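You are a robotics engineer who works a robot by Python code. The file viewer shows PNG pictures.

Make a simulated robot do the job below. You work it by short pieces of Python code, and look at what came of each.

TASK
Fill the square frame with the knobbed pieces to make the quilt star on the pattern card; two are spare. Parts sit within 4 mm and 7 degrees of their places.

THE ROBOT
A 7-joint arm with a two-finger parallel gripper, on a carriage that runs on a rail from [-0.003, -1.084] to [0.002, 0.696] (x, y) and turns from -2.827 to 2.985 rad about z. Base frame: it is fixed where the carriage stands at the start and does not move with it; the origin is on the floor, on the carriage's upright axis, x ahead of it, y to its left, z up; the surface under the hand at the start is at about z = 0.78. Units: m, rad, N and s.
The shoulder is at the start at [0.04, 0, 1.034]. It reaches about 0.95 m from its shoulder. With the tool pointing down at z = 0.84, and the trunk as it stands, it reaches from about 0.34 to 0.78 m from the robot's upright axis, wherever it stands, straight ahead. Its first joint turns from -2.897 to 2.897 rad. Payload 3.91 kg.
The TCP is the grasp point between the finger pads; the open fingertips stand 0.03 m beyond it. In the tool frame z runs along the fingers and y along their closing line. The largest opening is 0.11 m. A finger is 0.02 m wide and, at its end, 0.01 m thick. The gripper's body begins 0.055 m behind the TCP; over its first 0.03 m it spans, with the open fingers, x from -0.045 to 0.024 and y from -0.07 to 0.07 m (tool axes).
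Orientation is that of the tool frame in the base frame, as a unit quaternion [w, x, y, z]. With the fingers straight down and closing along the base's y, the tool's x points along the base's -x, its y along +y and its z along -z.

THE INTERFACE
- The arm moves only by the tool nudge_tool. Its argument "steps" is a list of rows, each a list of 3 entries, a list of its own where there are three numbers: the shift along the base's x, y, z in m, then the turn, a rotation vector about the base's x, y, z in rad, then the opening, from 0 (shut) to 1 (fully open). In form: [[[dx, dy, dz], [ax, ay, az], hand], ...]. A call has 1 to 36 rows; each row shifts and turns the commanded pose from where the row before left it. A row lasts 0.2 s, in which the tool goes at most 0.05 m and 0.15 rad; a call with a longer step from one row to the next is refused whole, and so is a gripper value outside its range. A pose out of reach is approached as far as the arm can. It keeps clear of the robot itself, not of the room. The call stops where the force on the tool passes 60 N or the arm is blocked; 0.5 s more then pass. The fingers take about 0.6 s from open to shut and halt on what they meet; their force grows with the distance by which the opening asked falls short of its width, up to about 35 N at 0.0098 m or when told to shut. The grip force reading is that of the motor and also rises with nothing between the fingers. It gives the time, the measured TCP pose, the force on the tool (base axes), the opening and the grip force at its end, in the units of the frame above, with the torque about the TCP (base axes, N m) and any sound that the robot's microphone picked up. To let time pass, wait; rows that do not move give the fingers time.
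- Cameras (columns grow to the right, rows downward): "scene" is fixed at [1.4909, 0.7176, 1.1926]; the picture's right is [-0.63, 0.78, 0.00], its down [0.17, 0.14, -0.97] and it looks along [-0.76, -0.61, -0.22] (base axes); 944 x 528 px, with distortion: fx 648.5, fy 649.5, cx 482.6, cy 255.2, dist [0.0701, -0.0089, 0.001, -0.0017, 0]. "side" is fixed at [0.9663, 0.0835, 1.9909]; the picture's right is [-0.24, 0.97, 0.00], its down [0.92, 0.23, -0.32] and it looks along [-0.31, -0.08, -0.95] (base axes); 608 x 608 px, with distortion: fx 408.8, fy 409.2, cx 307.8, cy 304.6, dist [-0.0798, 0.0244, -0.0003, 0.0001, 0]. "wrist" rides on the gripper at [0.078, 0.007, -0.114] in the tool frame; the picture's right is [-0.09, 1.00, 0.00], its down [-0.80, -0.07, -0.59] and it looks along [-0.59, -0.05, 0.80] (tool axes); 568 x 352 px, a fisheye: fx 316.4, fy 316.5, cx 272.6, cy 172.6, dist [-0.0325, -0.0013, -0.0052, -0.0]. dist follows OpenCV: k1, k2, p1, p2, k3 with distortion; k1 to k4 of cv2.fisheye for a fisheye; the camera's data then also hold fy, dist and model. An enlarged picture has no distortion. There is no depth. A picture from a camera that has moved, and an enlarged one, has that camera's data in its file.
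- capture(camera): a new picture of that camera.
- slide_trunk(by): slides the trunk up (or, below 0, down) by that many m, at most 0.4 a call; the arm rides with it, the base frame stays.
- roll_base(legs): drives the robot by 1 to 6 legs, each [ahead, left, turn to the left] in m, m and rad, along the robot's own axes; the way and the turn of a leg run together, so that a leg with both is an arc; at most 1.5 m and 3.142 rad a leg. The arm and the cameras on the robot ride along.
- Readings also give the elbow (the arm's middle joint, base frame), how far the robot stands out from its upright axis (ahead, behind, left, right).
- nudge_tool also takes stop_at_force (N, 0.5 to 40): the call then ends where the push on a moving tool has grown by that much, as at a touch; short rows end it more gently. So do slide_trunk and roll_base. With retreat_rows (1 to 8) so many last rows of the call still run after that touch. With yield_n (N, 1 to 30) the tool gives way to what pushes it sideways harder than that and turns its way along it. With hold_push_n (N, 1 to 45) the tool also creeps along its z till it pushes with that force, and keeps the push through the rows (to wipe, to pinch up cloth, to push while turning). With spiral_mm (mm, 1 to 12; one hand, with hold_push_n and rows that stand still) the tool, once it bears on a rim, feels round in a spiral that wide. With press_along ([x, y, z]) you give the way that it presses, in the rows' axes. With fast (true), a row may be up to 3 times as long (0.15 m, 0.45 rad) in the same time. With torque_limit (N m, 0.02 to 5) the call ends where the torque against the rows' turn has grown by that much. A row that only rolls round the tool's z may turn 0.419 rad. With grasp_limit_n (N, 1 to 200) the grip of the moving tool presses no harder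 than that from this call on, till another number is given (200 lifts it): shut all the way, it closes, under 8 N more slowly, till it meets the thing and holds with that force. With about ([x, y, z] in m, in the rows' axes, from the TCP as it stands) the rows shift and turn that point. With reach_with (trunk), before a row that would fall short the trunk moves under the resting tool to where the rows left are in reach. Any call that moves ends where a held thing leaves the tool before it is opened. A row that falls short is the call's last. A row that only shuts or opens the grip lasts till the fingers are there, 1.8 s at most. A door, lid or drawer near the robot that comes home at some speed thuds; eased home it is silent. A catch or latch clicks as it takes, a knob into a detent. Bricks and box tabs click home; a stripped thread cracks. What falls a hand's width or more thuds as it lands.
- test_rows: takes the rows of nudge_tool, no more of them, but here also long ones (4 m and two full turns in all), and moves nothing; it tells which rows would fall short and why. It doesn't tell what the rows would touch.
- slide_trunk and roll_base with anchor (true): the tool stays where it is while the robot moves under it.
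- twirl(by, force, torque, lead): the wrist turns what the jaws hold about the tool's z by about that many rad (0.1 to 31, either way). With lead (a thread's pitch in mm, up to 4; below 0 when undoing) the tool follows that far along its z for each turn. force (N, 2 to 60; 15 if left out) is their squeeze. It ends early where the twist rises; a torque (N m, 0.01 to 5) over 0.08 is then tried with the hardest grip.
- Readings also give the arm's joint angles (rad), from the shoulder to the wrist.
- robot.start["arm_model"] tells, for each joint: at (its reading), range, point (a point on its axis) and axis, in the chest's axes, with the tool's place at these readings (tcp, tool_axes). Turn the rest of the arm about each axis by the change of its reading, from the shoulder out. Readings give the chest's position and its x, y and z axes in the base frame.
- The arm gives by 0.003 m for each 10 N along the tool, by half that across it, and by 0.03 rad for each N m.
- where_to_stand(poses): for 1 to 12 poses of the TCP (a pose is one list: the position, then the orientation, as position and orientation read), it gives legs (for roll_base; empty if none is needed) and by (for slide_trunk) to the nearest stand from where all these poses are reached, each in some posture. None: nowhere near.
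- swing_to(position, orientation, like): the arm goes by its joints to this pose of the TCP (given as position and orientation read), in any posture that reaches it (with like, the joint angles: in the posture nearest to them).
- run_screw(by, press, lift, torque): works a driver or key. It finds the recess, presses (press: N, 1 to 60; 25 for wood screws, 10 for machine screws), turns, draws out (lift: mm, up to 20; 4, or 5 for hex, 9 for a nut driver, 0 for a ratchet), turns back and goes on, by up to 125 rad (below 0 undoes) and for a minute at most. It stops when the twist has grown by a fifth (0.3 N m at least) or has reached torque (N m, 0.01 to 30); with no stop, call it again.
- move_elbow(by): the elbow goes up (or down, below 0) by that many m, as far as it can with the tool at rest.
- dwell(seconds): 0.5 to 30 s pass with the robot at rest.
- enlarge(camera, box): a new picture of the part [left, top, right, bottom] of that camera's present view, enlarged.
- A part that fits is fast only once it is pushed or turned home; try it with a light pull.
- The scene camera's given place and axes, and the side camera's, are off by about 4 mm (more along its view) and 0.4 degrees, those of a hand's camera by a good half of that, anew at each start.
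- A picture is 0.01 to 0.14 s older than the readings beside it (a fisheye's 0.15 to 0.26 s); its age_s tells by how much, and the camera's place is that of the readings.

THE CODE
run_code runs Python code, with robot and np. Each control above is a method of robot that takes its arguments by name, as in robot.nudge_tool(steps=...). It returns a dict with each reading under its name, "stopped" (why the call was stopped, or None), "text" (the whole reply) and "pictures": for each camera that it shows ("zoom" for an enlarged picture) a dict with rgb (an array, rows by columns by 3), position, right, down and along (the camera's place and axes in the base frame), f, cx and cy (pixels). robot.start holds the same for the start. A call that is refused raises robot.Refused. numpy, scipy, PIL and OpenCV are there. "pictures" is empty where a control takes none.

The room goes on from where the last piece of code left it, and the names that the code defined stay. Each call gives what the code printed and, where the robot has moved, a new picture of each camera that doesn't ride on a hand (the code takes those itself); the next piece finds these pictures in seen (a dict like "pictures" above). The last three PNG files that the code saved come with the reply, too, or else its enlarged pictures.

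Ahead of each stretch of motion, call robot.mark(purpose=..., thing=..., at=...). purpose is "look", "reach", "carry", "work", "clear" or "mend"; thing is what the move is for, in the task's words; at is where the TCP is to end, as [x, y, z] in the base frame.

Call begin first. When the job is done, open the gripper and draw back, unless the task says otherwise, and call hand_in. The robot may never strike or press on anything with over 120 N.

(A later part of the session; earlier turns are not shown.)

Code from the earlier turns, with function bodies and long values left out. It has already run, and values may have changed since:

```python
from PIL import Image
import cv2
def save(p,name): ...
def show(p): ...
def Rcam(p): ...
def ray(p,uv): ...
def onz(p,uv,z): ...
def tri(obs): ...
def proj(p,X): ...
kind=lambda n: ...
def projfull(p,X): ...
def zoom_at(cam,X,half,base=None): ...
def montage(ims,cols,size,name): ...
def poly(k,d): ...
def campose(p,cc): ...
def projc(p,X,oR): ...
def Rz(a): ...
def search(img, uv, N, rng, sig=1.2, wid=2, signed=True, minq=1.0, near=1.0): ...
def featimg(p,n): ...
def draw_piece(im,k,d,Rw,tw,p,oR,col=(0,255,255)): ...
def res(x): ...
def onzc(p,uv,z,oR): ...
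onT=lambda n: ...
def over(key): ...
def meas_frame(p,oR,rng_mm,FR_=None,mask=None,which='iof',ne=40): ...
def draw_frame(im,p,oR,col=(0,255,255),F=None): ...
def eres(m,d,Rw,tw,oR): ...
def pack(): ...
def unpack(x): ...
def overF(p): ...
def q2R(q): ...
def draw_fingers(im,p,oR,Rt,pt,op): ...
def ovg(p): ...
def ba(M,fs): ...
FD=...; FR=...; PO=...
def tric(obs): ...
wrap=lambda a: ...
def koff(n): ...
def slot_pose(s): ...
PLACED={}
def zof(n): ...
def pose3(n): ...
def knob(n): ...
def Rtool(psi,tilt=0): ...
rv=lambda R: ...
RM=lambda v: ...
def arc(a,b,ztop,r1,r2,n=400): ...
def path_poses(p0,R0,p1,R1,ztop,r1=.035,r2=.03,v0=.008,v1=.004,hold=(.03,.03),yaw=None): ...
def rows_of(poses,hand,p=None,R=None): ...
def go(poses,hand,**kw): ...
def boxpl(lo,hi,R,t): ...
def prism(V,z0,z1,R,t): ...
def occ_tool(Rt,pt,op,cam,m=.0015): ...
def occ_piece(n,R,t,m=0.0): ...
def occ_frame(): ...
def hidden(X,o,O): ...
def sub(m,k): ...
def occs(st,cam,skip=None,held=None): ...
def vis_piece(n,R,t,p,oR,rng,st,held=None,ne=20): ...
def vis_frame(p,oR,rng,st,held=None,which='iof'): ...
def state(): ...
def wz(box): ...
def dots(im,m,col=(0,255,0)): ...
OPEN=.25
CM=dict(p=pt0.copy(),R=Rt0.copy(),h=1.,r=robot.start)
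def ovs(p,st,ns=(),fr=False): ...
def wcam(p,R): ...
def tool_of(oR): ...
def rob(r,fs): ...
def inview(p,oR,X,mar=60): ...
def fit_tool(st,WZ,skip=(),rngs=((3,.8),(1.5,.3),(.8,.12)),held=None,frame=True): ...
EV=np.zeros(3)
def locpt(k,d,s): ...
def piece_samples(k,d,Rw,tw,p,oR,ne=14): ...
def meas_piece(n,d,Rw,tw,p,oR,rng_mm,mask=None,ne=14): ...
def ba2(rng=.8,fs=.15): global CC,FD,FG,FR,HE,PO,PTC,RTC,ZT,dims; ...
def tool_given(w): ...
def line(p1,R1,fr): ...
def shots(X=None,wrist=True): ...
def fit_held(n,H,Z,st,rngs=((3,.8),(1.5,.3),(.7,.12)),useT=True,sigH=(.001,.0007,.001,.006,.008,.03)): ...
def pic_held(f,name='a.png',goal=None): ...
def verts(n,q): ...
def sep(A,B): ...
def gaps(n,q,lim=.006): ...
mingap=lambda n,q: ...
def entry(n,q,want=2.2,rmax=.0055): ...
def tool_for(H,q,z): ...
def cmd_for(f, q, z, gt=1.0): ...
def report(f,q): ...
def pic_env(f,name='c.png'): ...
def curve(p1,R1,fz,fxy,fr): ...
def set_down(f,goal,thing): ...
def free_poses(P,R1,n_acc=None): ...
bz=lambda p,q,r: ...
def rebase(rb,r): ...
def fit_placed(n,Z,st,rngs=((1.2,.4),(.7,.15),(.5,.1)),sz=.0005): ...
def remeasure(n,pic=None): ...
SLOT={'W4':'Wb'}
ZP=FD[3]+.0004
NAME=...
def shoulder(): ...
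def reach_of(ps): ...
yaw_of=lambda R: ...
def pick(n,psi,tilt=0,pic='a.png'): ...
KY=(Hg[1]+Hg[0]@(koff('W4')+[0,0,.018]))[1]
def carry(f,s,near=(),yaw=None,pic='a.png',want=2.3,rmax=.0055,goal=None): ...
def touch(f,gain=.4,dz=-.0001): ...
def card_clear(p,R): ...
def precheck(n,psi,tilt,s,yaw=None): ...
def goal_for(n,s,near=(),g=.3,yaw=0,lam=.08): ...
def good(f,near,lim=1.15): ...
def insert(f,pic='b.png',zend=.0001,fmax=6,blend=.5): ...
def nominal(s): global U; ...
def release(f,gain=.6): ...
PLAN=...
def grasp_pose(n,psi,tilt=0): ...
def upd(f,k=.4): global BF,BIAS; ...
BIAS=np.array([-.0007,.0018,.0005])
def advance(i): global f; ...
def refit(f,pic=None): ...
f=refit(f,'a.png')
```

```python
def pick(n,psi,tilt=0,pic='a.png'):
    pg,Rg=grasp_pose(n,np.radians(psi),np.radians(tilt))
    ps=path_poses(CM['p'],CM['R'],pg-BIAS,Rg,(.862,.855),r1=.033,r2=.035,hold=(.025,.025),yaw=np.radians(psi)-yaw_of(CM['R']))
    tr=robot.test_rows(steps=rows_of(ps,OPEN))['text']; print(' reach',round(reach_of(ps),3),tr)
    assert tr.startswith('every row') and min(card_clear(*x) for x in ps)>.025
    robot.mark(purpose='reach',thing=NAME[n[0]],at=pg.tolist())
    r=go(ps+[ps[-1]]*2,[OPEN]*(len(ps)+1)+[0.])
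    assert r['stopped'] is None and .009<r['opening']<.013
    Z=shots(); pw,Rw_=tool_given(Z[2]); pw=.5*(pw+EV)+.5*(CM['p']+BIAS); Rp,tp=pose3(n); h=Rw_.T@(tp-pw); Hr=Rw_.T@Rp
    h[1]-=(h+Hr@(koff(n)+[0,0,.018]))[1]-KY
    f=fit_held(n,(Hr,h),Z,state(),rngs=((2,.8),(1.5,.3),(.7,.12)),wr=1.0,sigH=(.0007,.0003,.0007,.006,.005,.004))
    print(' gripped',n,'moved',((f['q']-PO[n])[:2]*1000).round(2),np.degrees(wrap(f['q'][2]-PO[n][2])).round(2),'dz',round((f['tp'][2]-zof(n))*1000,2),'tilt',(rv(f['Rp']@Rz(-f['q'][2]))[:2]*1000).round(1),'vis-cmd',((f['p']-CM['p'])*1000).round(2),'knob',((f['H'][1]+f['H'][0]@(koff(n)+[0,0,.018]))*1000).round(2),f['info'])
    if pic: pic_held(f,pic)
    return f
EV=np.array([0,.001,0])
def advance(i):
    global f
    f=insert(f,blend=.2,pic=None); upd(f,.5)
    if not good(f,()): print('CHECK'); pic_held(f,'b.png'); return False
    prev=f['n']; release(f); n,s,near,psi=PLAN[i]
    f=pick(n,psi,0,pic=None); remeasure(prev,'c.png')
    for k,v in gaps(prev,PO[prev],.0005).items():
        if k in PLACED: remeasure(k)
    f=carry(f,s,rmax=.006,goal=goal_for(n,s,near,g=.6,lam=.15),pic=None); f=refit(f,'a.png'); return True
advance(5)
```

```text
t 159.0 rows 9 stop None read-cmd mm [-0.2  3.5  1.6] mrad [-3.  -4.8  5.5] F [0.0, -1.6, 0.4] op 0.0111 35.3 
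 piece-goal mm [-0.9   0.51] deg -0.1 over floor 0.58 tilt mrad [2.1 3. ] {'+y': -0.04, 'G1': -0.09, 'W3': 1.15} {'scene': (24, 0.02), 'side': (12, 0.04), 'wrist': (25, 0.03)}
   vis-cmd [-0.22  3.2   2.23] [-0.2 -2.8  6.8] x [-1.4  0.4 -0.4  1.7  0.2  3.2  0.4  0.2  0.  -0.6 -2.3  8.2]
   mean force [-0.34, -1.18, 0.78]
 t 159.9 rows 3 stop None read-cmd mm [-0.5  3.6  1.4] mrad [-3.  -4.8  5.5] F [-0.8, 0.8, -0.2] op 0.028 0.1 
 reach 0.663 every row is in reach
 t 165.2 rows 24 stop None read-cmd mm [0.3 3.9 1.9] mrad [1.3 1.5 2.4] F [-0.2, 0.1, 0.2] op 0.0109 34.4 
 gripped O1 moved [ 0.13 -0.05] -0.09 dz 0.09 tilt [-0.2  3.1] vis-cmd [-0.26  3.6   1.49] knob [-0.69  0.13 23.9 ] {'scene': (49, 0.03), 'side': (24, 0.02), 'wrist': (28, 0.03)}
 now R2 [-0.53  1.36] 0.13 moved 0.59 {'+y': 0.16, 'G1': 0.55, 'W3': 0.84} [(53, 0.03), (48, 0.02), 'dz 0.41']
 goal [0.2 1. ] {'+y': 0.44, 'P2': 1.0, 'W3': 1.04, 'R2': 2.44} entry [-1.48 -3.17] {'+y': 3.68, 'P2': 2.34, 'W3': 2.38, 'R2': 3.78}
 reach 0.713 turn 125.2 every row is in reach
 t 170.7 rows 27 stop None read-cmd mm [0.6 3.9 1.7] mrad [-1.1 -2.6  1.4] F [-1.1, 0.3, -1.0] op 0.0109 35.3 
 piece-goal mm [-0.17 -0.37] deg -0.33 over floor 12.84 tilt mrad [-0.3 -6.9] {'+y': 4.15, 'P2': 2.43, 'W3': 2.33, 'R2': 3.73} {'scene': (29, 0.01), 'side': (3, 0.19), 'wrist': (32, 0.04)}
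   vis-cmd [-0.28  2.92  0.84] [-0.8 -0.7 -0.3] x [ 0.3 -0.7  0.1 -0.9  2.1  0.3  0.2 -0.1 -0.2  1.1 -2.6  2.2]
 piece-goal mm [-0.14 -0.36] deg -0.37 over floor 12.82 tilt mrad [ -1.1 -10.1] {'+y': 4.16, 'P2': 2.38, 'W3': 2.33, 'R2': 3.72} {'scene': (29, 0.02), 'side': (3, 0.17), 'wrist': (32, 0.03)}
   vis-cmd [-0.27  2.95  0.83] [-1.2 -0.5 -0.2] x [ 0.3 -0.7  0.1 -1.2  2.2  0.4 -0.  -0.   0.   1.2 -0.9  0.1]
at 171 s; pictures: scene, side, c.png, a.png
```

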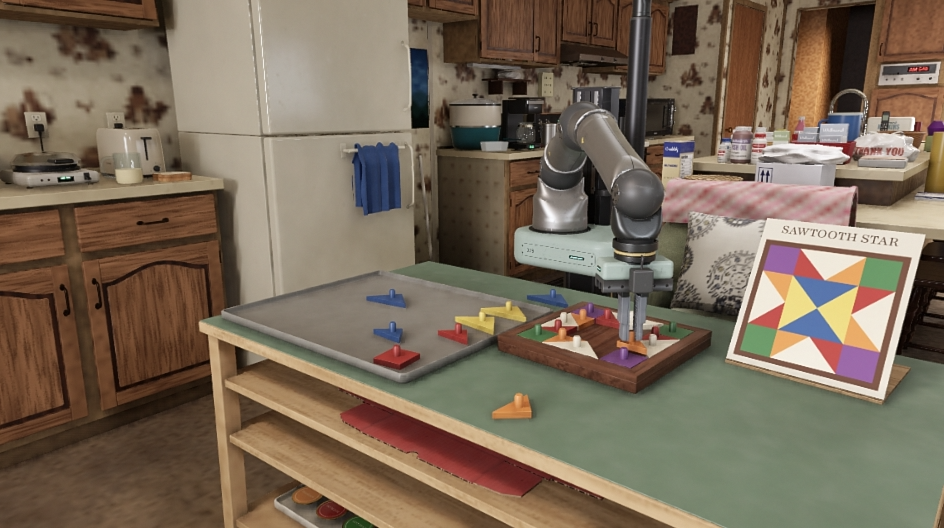

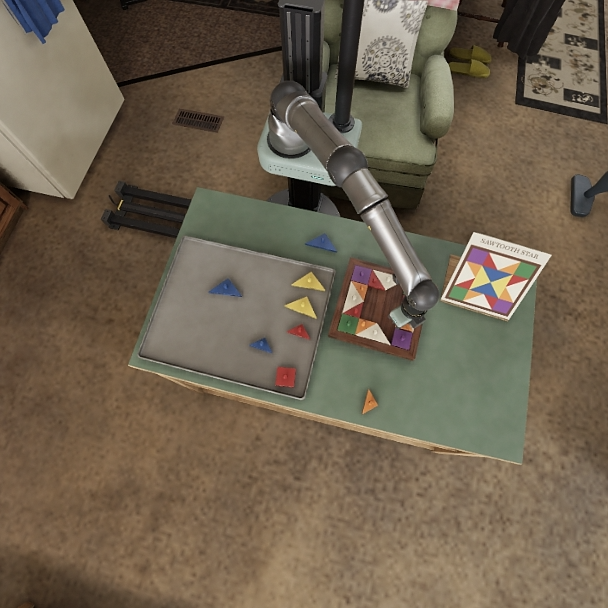

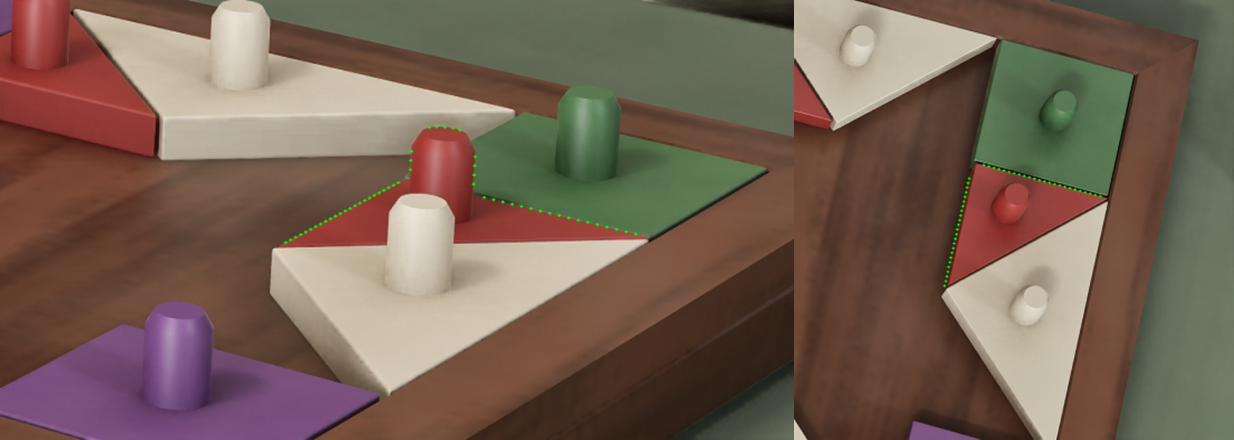

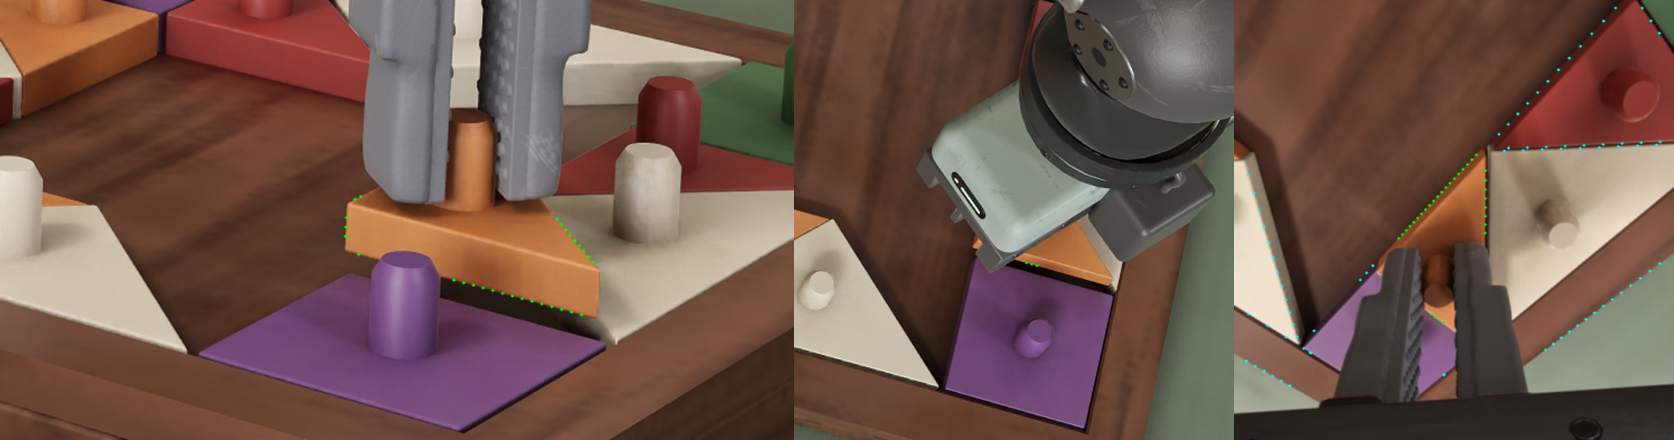

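```python
f=insert(f,blend=.2,pic=None); upd(f,.5)
if good(f,()):
    release(f); n,s,near,psi=PLAN[6]
    f=pick(n,psi,0,pic=None); remeasure('O1','c.png'); remeasure('P2')
    SLOT[n]=s; goal=goal_for(n,s,near,g=.6,lam=.15); ent=entry(n,goal,2.3,.006); print(gaps(n,goal),gaps(n,ent))
    ph,Rh=tool_for(f['H'],ent,FD[2]+.0055); dR=Rh@f['R'].T; dy=np.arctan2(dR[1,0]-dR[0,1],dR[0,0]+dR[1,1])
    Rh=Rz(dy)@CM['R']; ph=np.r_[ent[:2],FD[2]+.0055]-Rh@f['H'][1]-BIAS
    robot.mark(purpose='carry',thing='red triangle',at=tool_for(f['H'],goal,ZP)[0].tolist())
    a=CM['p']; e=np.array([ph[0],a[1],.893]); t=np.linspace(0,1,40)[:,None]
    P=np.vstack([a,bz(a+[0,0,.025],np.r_[a[:2],e[2]],e)]); sl=np.r_[0,np.cumsum(np.linalg.norm(np.diff(P,axis=0),axis=1))]
    ps=[(np.array([np.interp(u*sl[-1],sl,P[:,i]) for i in range(3)]),Rz(dy*k)@CM['R']) for u,k in zip([.09,.24,.42,.6,.76,.88,.96,1],[0,.03,.2,.38,.56,.74,.9,1])]
    rb=go(ps,0.)
    r=robot.roll_base(legs=[[0,float(ph[1]-e[1]),0]]); print(r['stopped'],r['opening'],r['robot x, y, heading']); z_=CM['p'][2]; rebase(rb,r); CM['p'][2]=z_
    assert r['stopped'] is None and np.linalg.norm((ph-CM['p'])[:2])<.01
    ps=curve(ph,Rh,[.2,.5,.78,.93,1],[.4,.9,1,1,1],[.4,.9,1,1,1]); go(ps+[ps[-1]]*3,0.)
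    f=fit_held(n,f['H'],shots(),state()); report(f,ent); f['goal'],f['ent']=goal,ent; f=refit(f,'a.png')
else: pic_held(f)
```

```text
t 172.7 rows 9 stop None read-cmd mm [1.4 4.4 1.7] mrad [-5.5 -2.3  1.4] F [-0.1, -2.5, 0.3] op 0.0109 35.4 
 piece-goal mm [0.1  0.26] deg 0.04 over floor 1.01 tilt mrad [ -2.9 -10.5] {'+y': 0.17, 'P2': 0.9, 'W3': 0.92, 'R2': 2.34} {'scene': (10, 0.02), 'wrist': (32, 0.03)}
   vis-cmd [-0.29  3.29  1.52] [-3.4 -0.8  0.8] x [-0.9  1.6  0.4 -0.8  0.6  2.  -0.1 -0.1 -0.  -0.2 -0.3  0.2]
   mean force [-0.5, -2.13, -0.08]
 t 173.6 rows 3 stop None read-cmd mm [0.7 3.6 1.2] mrad [-2.9 -3.4  1.4] F [0.1, -0.6, 0.0] op 0.0281 0.1 
 reach 0.715 every row is in reach
 t 177.3 rows 16 stop None read-cmd mm [-0.6  4.1  2.2] mrad [ 2.6 -1.2  6.8] F [0.2, 0.8, 0.0] op 0.0106 34.9 
 gripped R4 moved [-0.72  0.65] 0.04 dz 0.22 tilt [4.3 0.2] vis-cmd [-0.49  4.26  1.62] knob [ 0.78 -0.06 24.11] {'scene': (45, 0.03), 'side': (7, 0.01), 'wrist': (33, 0.1)}
 now O1 [0.27 1.26] 0.15 moved 0.04 {'+y': 0.14, 'P2': 0.9, 'W3': 0.83, 'R2': 2.4} [(33, 0.01), (48, 0.01), 'dz 0.39']
 now P2 [ 0.16 -0.01] -0.17 moved 0.02 {'+x': 0.64, '+y': 0.8, 'W4': 2.2, 'W3': 2.16, 'O1': 0.88} [(46, 0.01), (48, 0.01), 'dz 0.42']
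{'+x': 0.46, 'W4': 0.9, 'P2': 0.82, 'O2': 2.4, 'O1': 2.08} {'+x': 4.15, 'W4': 2.44, 'P2': 2.37, 'O2': 3.93, 'O1': 3.6}
 t 179.4 rows 8 stop None read-cmd mm [1.  3.5 0.6] mrad [-0.1 -2.  -0.4] F [-0.1, 0.0, -0.3] op 0.0106 34.8 
None 0.0106 [0.0009, 0.0601, 0.002]
hand moved [-0.001   0.2579  0.0008] base [0.0009 0.2609 0.005 ] chest [ 0.0017  0.2591 -0.0005]
 t 183.8 rows 8 stop None read-cmd mm [0.7 4.6 1.5] mrad [-0.1 -2.   1.6] F [0.6, 0.2, -0.2] op 0.0106 34.8 
 piece-goal mm [1.81 1.17] deg -0.33 over floor 14.39 tilt mrad [10.   1.1] {'+x': 2.29, 'W4': 1.86, 'P2': 1.17, 'O2': 3.8, 'O1': 2.25} {'scene': (51, 0.01), 'side': (15, 0.01), 'wrist': (11, 0.09)}
   vis-cmd [1.45 5.3  0.86] [ 2.1 -1.6  2.2] x [-0.6  0.9 -0.5  2.2  2.  -0.1 -0.1 -1.  -0.6 -2.8  2.3  2.6]
 piece-goal mm [1.7  1.05] deg -0.23 over floor 14.4 tilt mrad [7.3 2.2] {'+x': 2.43, 'W4': 1.91, 'P2': 1.33, 'O2': 3.71, 'O1': 2.41} {'scene': (51, 0.01), 'side': (14, 0.02), 'wrist': (12, 0.11)}
   vis-cmd [1.51 5.42 0.78] [ 0.9 -1.   1.9] x [-0.5  1.  -0.6  1.   2.6 -0.4  0.  -0.  -0.   1.  -0.2 -0.4]
at 184 s; pictures: scene, side, c.png, a.png
```

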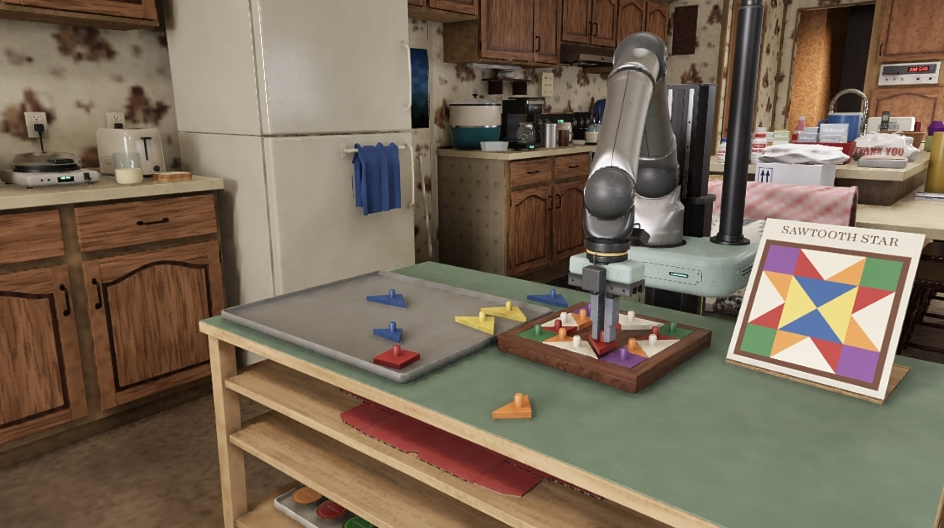

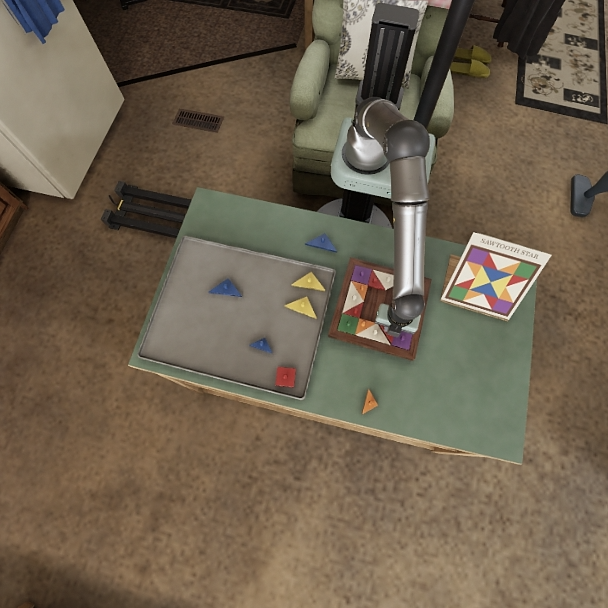

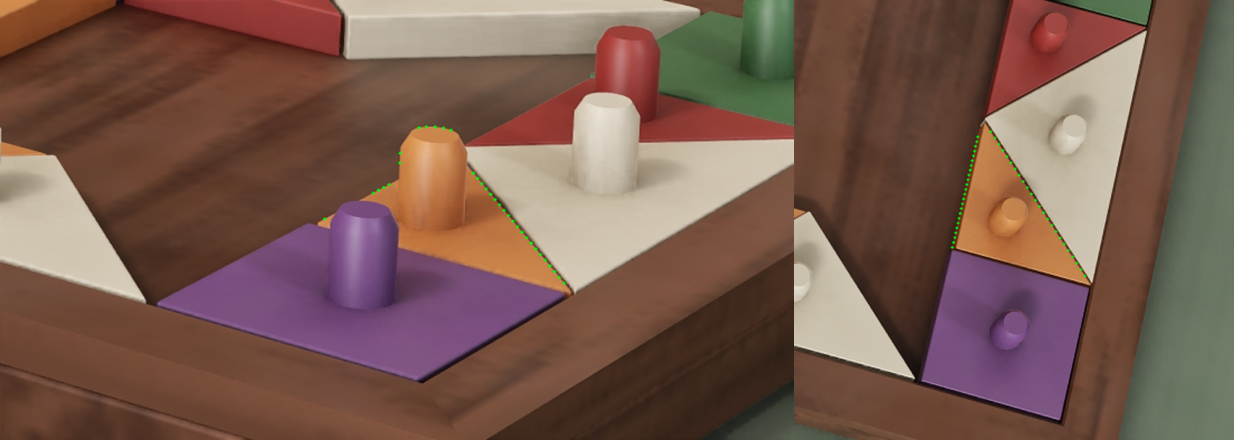

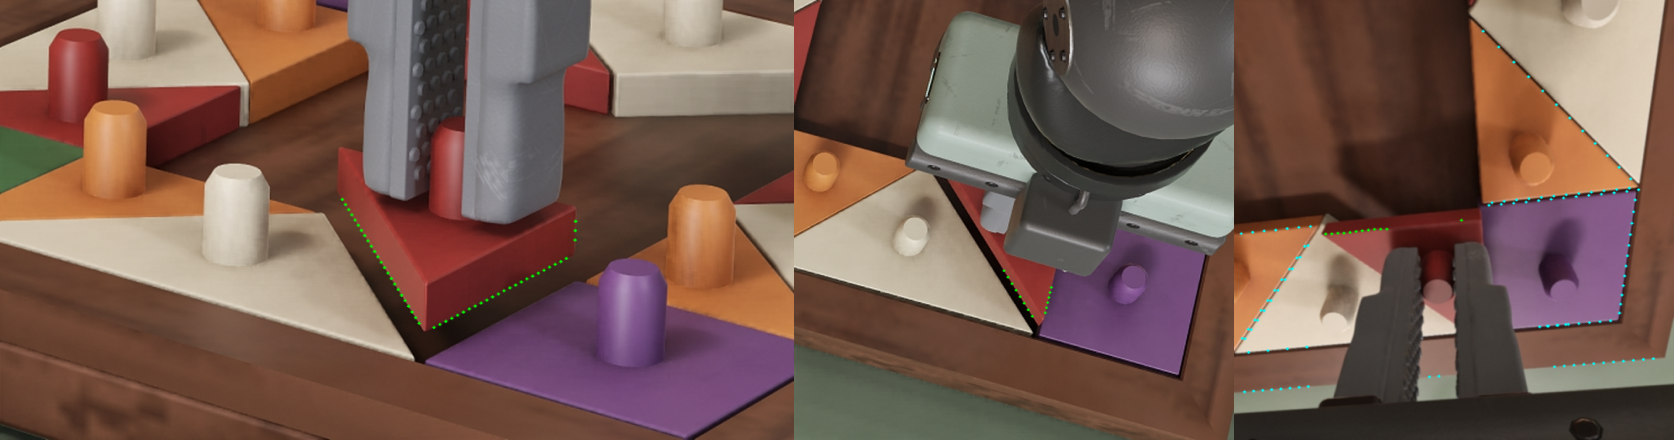

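```python
BIAS=f['p']-CM['p']; BF=BIAS.copy()
precheck('O4',22,20.5,'Ot')
f=insert(f,blend=0,pic=None); upd(f,.5)
if good(f,()):
    release(f); n,s,near,psi=PLAN[7]
    f=pick(n,22,20.5,pic='b.png'); remeasure('R4','c.png'); remeasure('G1'); remeasure('W2')
    f=carry(f,s,rmax=.006,goal=goal_for(n,s,near,g=.6,lam=.15),pic=None); f=refit(f,'a.png')
else: pic_held(f)
```

```text
O4 Ot psi_p -22.0 reach 0.721 0.412 card 0.048
 t 185.8 rows 9 stop None read-cmd mm [1.3 5.2 1.8] mrad [-0.1 -2.  -3.7] F [-0.8, -0.2, 0.4] op 0.0106 35.0 
 piece-goal mm [-0.41 -0.92] deg 0.23 over floor 0.79 tilt mrad [6.1 1.2] {'+x': 0.9, 'W4': 0.65, 'P2': 1.62, 'O2': 1.84, 'O1': 3.09} {'wrist': (26, 0.15)}
   vis-cmd [1.37 4.47 1.18] [ 0.3 -0.6 -3.5] x [ 0.6 -1.  -0.7  1.1  0.9  1.8  0.2  0.   0.1  0.5 -1.3 -8.2]
   mean force [-0.23, 0.03, -0.35]
 t 186.7 rows 3 stop None read-cmd mm [1.  4.7 2. ] mrad [-0.1 -2.  -3.7] F [0.6, -0.2, -0.2] op 0.028 0.0 
 reach 0.719 every row is in reach
 t 189.9 rows 14 stop None read-cmd mm [2.  3.4 1. ] mrad [ 0.4  1.8 -3.7] F [-0.7, -0.6, 0.6] op 0.0109 35.4 
 gripped O4 moved [ 0.57 -0.88] -0.06 dz 0.55 tilt [-9.6 -5.1] vis-cmd [2.63 4.59 1.35] knob [ 2.56 -0.07 26.66] {'scene': (44, 0.07), 'side': (27, 0.01), 'wrist': (32, 0.04)}
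 now R4 [ 0.44 -0.01] -0.3 moved 0.83 {'+x': 0.92, 'W4': 1.0, 'P2': 1.02, 'O2': 2.91, 'O1': 2.12} [(27, 0.01), (0, None), 'dz 0.23']
 now G1 [-0.52  0.43] 0.04 moved 0.42 {'-x': 0.33, '+y': 0.46, 'W2': 2.16, 'W3': 2.15, 'R2': 0.93} [(33, 0.03), (41, 0.02), 'dz 0.51']
 now W2 [-0.63 -0.01] 0.03 moved 0.07 {'-x': 0.14, 'G1': 2.19, 'P1': 2.62, 'R1': 1.15} [(47, 0.01), (0, None), 'dz 0.41']
 goal [-1.   0.5] {'-x': 0.43, 'G1': 0.99, 'W2': 1.02, 'R1': 2.62, 'R2': 1.75} entry [ 3.17 -1.48] {'-x': 3.66, 'G1': 2.33, 'W2': 2.36, 'R1': 3.96, 'R2': 3.09}
 reach 0.719 turn -44.2 every row is in reach
 t 193.6 rows 18 stop None read-cmd mm [0.8 4.3 0.7] mrad [ 2.5 -1.1 -0.5] F [0.2, 0.0, -0.2] op 0.0109 34.7 
 piece-goal mm [-0.35 -1.49] deg 0.15 over floor 13.7 tilt mrad [-11.4   7.6] {'-x': 3.34, 'G1': 3.82, 'W2': 1.04, 'R1': 2.79, 'R2': 4.55} {'scene': (52, 0.08), 'side': (34, 0.05), 'wrist': (33, 0.06)}
   vis-cmd [-0.05  3.59  1.04] [ 3.5 -0.7 -0.5] x [-0.1 -0.  -0.   1.5 -1.3  2.  -1.1  0.2  0.4  5.2  4.   0.5]
 piece-goal mm [-0.3  -1.54] deg 0.07 over floor 13.73 tilt mrad [-16.8  13.1] {'-x': 3.41, 'G1': 3.89, 'W2': 1.09, 'R1': 2.74, 'R2': 4.62} {'scene': (52, 0.03), 'side': (36, 0.03), 'wrist': (21, 0.03)}
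   vis-cmd [-0.1   3.56  1.08] [ 3.8 -0.6 -0.4] x [-0.1 -0.1 -0.   1.7 -1.2  2.2  0.  -0.  -0.   1.3  0.7 -0.4]
at 194 s; pictures: scene, side, b.png, c.png, a.png
```

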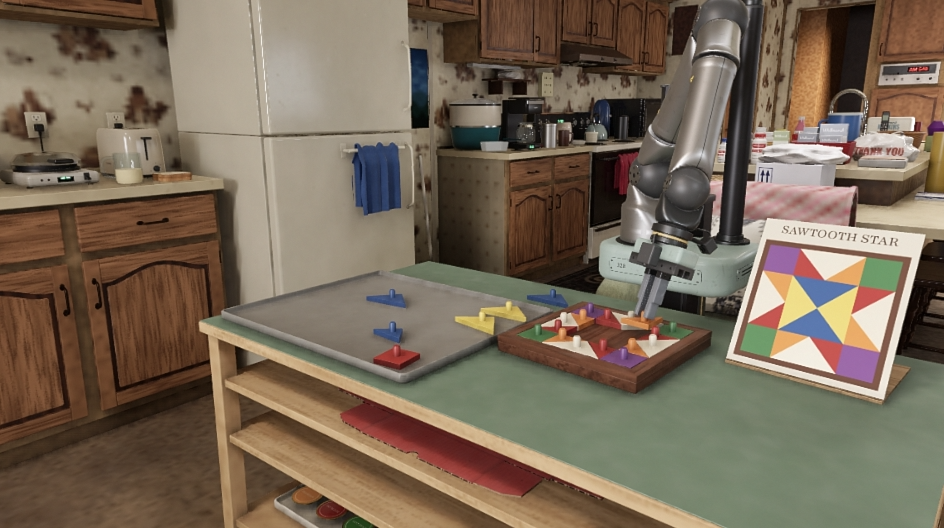

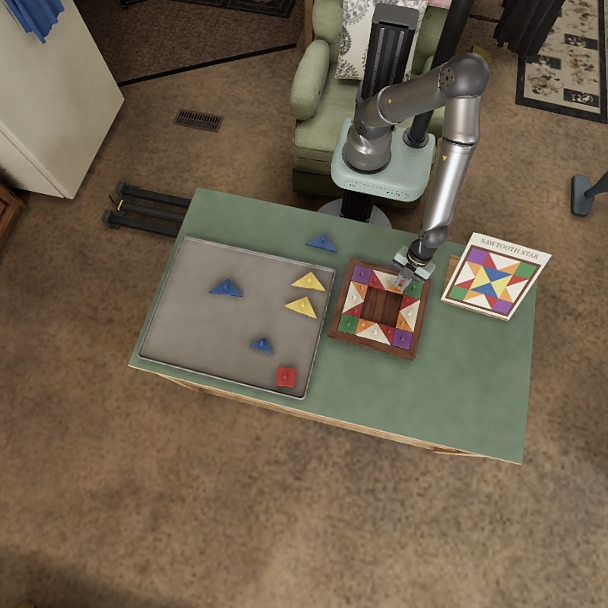

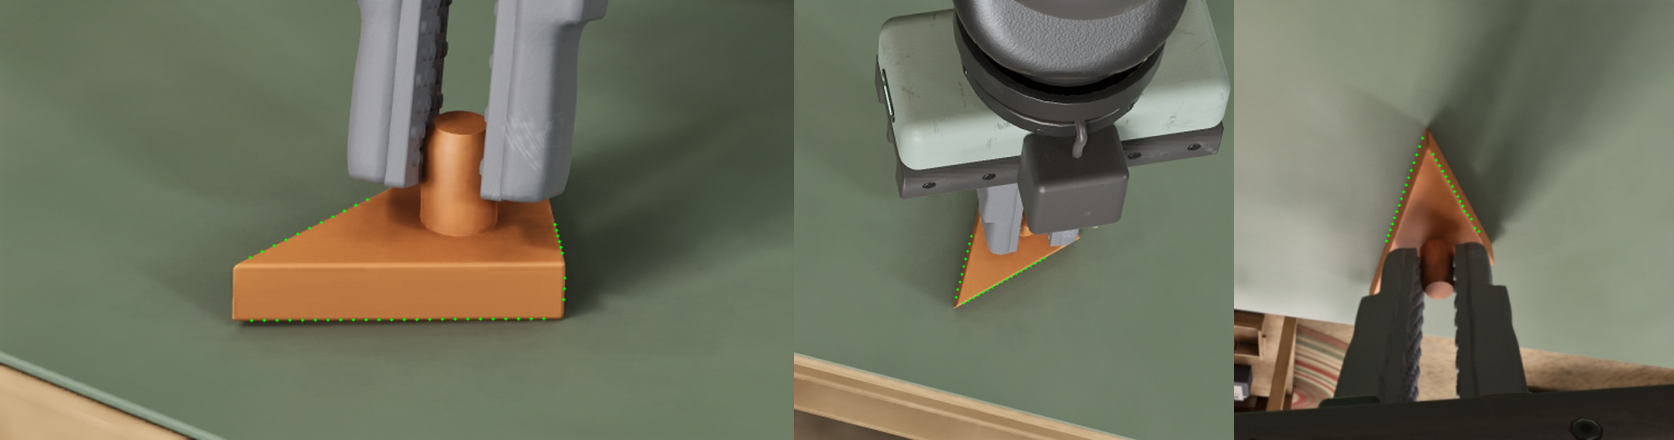

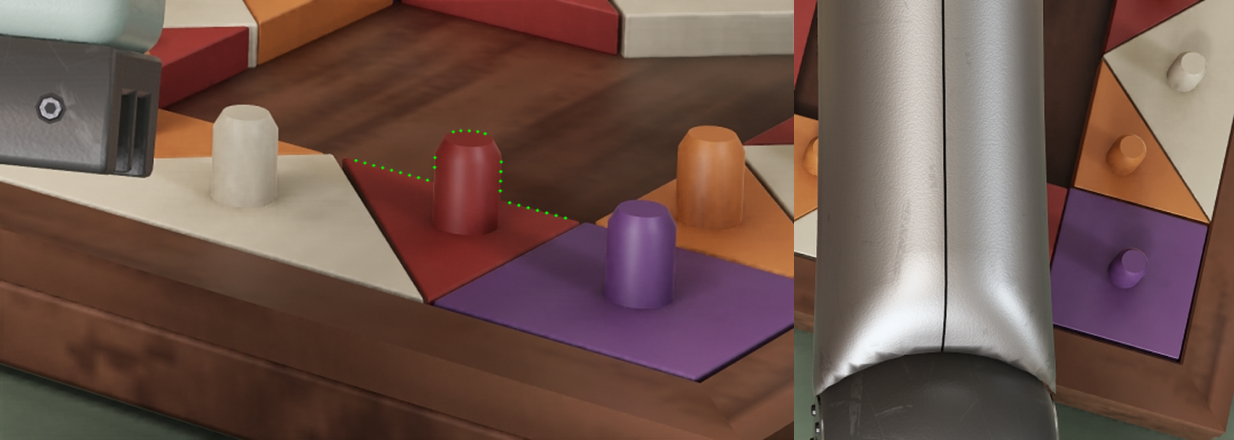

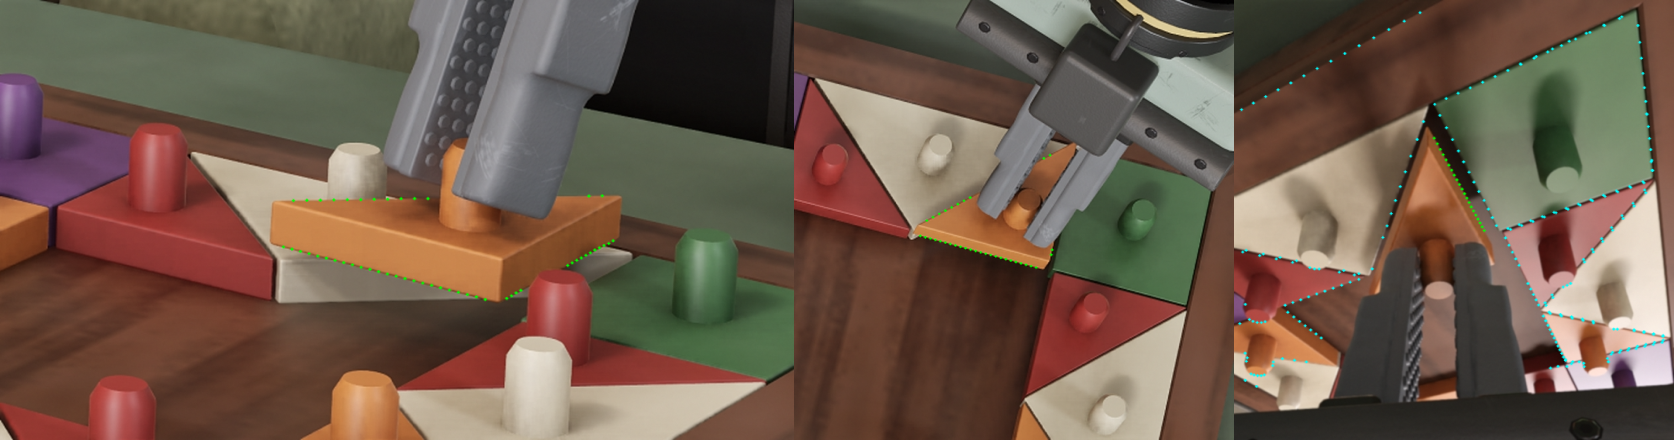

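```python
BF=.5*(BF+f['p']-CM['p'])
f=insert(f,blend=.2,pic=None,zend=.0004); upd(f,.5)
def top_pic(name='b.png',outline=False):
    p=zoom_at('side',np.r_[FR[:2],.81],(50,50)); im=p['rgb'].copy(); im=cv2.resize(im,(912,912),interpolation=cv2.INTER_CUBIC); Image.fromarray(im).save(name); return p
if good(f,()):
    release(f); precheck('B2',-125,0,'Bt')
    f=pick('B2',-125,0,pic='a.png')
    for n in ['O4','R4','O2','R3','O3','R1','R2','O1','W1','W2','W3','W4']: remeasure(n)
    top_pic()
    for n,s in(('B2','Bt'),('Y2','Yl'),('Y1','Yr'),('B1','Bb')): print(s,gaps(n,nominal(s)))
else: pic_held(f)
```

```text
t 195.6 rows 9 stop None read-cmd mm [1.3 4.3 1.4] mrad [ 2.5 -1.1  1. ] F [0.3, -0.5, -0.5] op 0.0109 35.0 
 piece-goal mm [ 0.23 -0.51] deg 0.14 over floor 1.08 tilt mrad [-17.5  12.2] {'-x': 0.63, 'G1': 1.48, 'W2': 0.78, 'R1': 2.54, 'R2': 2.2} {'scene': (33, 0.02), 'side': (34, 0.01)}
   vis-cmd [0.31 3.17 1.39] [ 3.3 -2.   1. ] x [ 0.5 -0.1 -0.5  1.4 -2.8  2.4  0.1 -0.   0.  -0.2  0.4 -1.5]
   mean force [0.32, 0.16, -0.18]
 t 196.5 rows 3 stop None read-cmd mm [1.8 4.  0.7] mrad [ 2.5 -1.1  1. ] F [-0.8, -0.4, 0.4] op 0.0277 0.0 
B2 Bt psi_p 46.0 reach 0.634 0.483 card 0.131
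 reach 0.636 every row is in reach
 t 201.7 rows 24 stop None read-cmd mm [1.2 3.4 1.3] mrad [ 0.9  2.7 -8.5] F [-0.2, -0.3, 0.6] op 0.0111 35.3 
 gripped B2 moved [ 0.89 -1.23] -0.42 dz 0.24 tilt [-0.4  6.3] vis-cmd [2.21 2.78 1.89] knob [-0.09 -0.29 24.87] {'scene': (59, 0.05), 'side': (6, 0.02), 'wrist': (48, 0.03)}
 now O4 [-0.69 -0.04] 0.16 moved 0.09 {'-x': 0.71, 'G1': 1.5, 'W2': 0.81, 'R1': 2.59, 'R2': 2.23} [(51, 0.02), (72, 0.02), 'dz 0.45']
 now R4 [0.83 0.23] -0.39 moved 0.45 {'+x': 0.51, 'W4': 0.86, 'P2': 0.74, 'O2': 2.88, 'O1': 1.84} [(26, 0.01), (48, 0.01), 'dz 0.39']
 now O2 [ 1.2  -0.78] 0.17 moved 0.01 {'+x': 0.17, 'W4': 0.52, 'G2': 0.49, 'R3': 1.21, 'R4': 2.87} [(43, 0.01), (24, 0.01), 'dz 0.34']
 now R3 [ 1.09 -0.23] 0.37 moved 0.02 {'-y': 1.39, 'G2': 0.42, 'W1': 1.09, 'O3': 2.42, 'O2': 1.21} [(43, 0.04), (48, 0.02), 'dz 0.43']
 now O3 [ 0.34 -0.17] 0.2 moved 0.01 {'-y': 1.23, 'P1': 1.77, 'W1': 0.56, 'R1': 2.0, 'R3': 2.42} [(54, 0.03), (48, 0.02), 'dz 0.48']
 now R1 [-0.96 -0.87] 0.37 moved 0.01 {'-x': 0.64, 'P1': 0.81, 'W2': 1.14, 'O3': 2.0, 'O4': 2.6} [(70, 0.05), (72, 0.04), 'dz 0.31']
 now R2 [-0.53  1.36] 0.1 moved 0.01 {'+y': 0.14, 'G1': 0.95, 'W3': 0.85, 'O1': 2.4, 'O4': 2.24} [(52, 0.03), (48, 0.01), 'dz 0.41']
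 now O1 [0.31 1.29] 0.16 moved 0.05 {'+y': 0.1, 'P2': 0.83, 'W3': 0.83, 'R2': 2.41, 'R4': 1.88} [(33, 0.01), (48, 0.02), 'dz 0.40']
 now W1 [0.3 0.3] 0.15 moved 0.08 {'-y': 0.97, 'G2': 2.13, 'P1': 2.52, 'O3': 0.59, 'R3': 1.01} [(48, 0.01), (48, 0.01), 'dz 0.32']
 now W2 [-0.41  0.09] 0.0 moved 0.23 {'-x': 0.37, 'G1': 2.08, 'P1': 2.73, 'R1': 1.06, 'O4': 0.57} [(26, 0.02), (24, 0.01), 'dz 0.48']
 now W3 [-0.06  0.84] 0.03 moved 0.06 {'+y': -0.07, 'P2': 2.11, 'G1': 2.2, 'R2': 0.91, 'O1': 0.81} [(28, 0.01), (24, 0.01), 'dz 0.49']
 now W4 [ 0.55 -0.5 ] 0.26 moved 0.16 {'+x': -0.02, 'G2': 1.55, 'P2': 2.07, 'O2': 0.68, 'R4': 0.83} [(51, 0.03), (48, 0.02), 'dz 0.51']
Bt {'G1': 2.19, 'P1': 2.66, 'W2': 1.81, 'R1': 2.02, 'O3': 1.84, 'R2': 2.93, 'O4': 1.79}
Yl {'G2': 2.44, 'P1': 2.25, 'W1': 1.08, 'R1': 2.43, 'O3': 1.23, 'R3': 1.27, 'O2': 2.9}
Yr {'P2': 1.84, 'G1': 2.27, 'W3': 2.23, 'R2': 2.51, 'O1': 2.4, 'R4': 2.55, 'O4': 2.35}
Bb {'W4': 1.96, 'G2': 2.02, 'P2': 1.84, 'R3': 1.69, 'O2': 2.32, 'O1': 2.96, 'R4': 1.77}
at 202 s; pictures: scene, side, a.png, b.png
```

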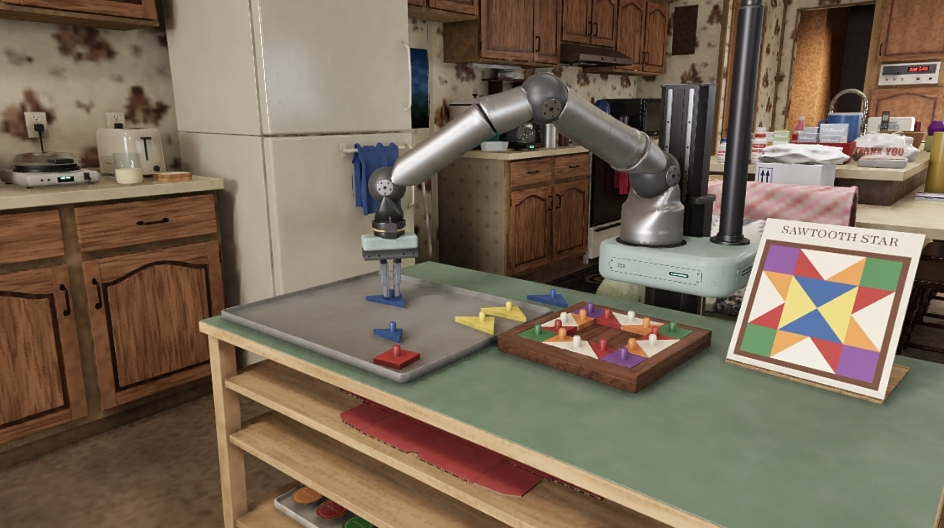

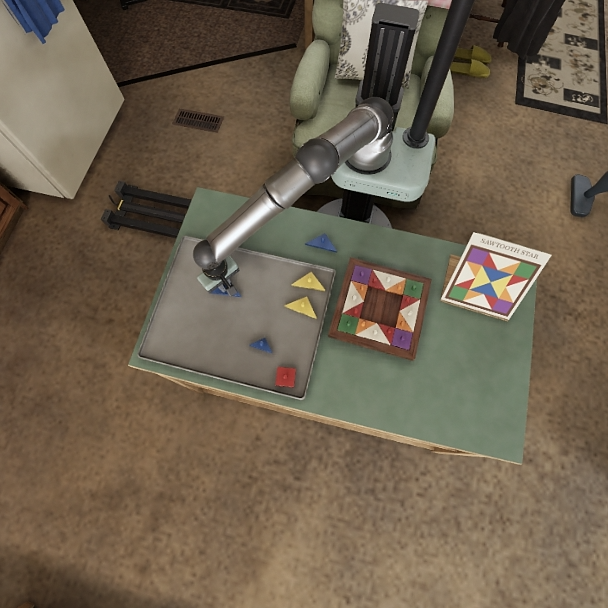

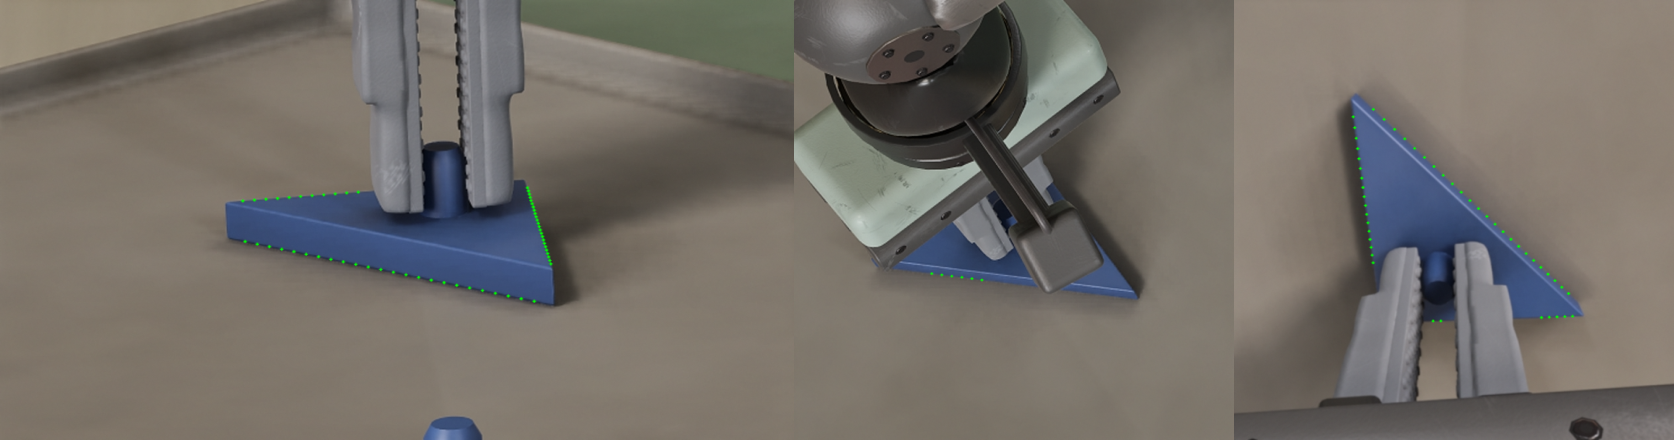

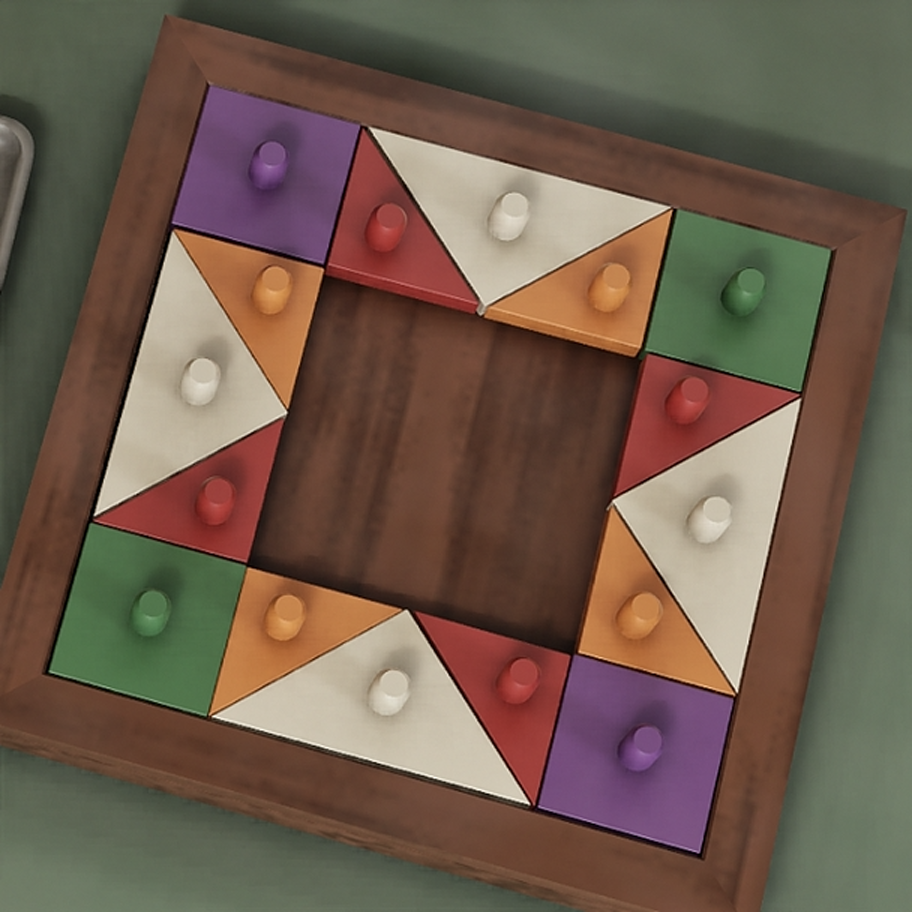

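```python
def off_goal(s,dx,dy): return nominal(s)+Rz(FR[2])@[dx*1e-3,dy*1e-3,0]
f=carry(f,'Bt',yaw=171,rmax=.004,goal=off_goal('Bt',-1.3,.5),pic=None); f=refit(f,'a.png')
```

```text
goal [-1.04  0.55] {'G1': 1.69, 'P1': 3.16, 'W2': 0.51, 'R1': 0.72, 'O3': 2.57, 'R2': 2.43, 'O4': 0.49} entry [ 2.   -0.09] {'G1': 2.56, 'P1': 3.16, 'W2': 2.51, 'R1': 2.72, 'O3': 2.33, 'R2': 2.43, 'O4': 2.49}
 reach 0.636 turn 171.3 every row is in reach
 t 208.2 rows 32 stop None read-cmd mm [1.9 4.1 1.7] mrad [ 2.6 -1.1 -7. ] F [-1.1, 0.3, -1.0] op 0.011 35.0 
 piece-goal mm [ 0.41 -0.09] deg 0.03 over floor 13.77 tilt mrad [  3.  -13.7] {'G1': 2.94, 'P1': 3.08, 'W2': 2.92, 'R1': 3.16, 'O3': 2.25, 'R2': 2.51, 'O4': 2.9} {'scene': (60, 0.03), 'side': (10, 0.26), 'wrist': (48, 0.11)}
   vis-cmd [1.4  3.92 0.54] [ 1.1 -0.7 -6.5] x [-1.   0.3  0.1 -0.6  1.7  0.   0.1  0.1 -0.7  4.8 -8.1  0.9]
 piece-goal mm [ 0.47 -0.09] deg 0.02 over floor 13.8 tilt mrad [  2.3 -16.5] {'G1': 3.01, 'P1': 3.08, 'W2': 2.99, 'R1': 3.22, 'O3': 2.25, 'R2': 2.51, 'O4': 2.96} {'scene': (60, 0.02), 'side': (10, 0.24), 'wrist': (48, 0.11)}
   vis-cmd [1.44 3.93 0.48] [ 1.  -0.8 -6.6] x [-0.9  0.3  0.1 -0.7  1.6 -0.  -0.  -0.  -0.   0.3 -0.1  0. ]
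at 208 s; pictures: scene, side, a.png
```

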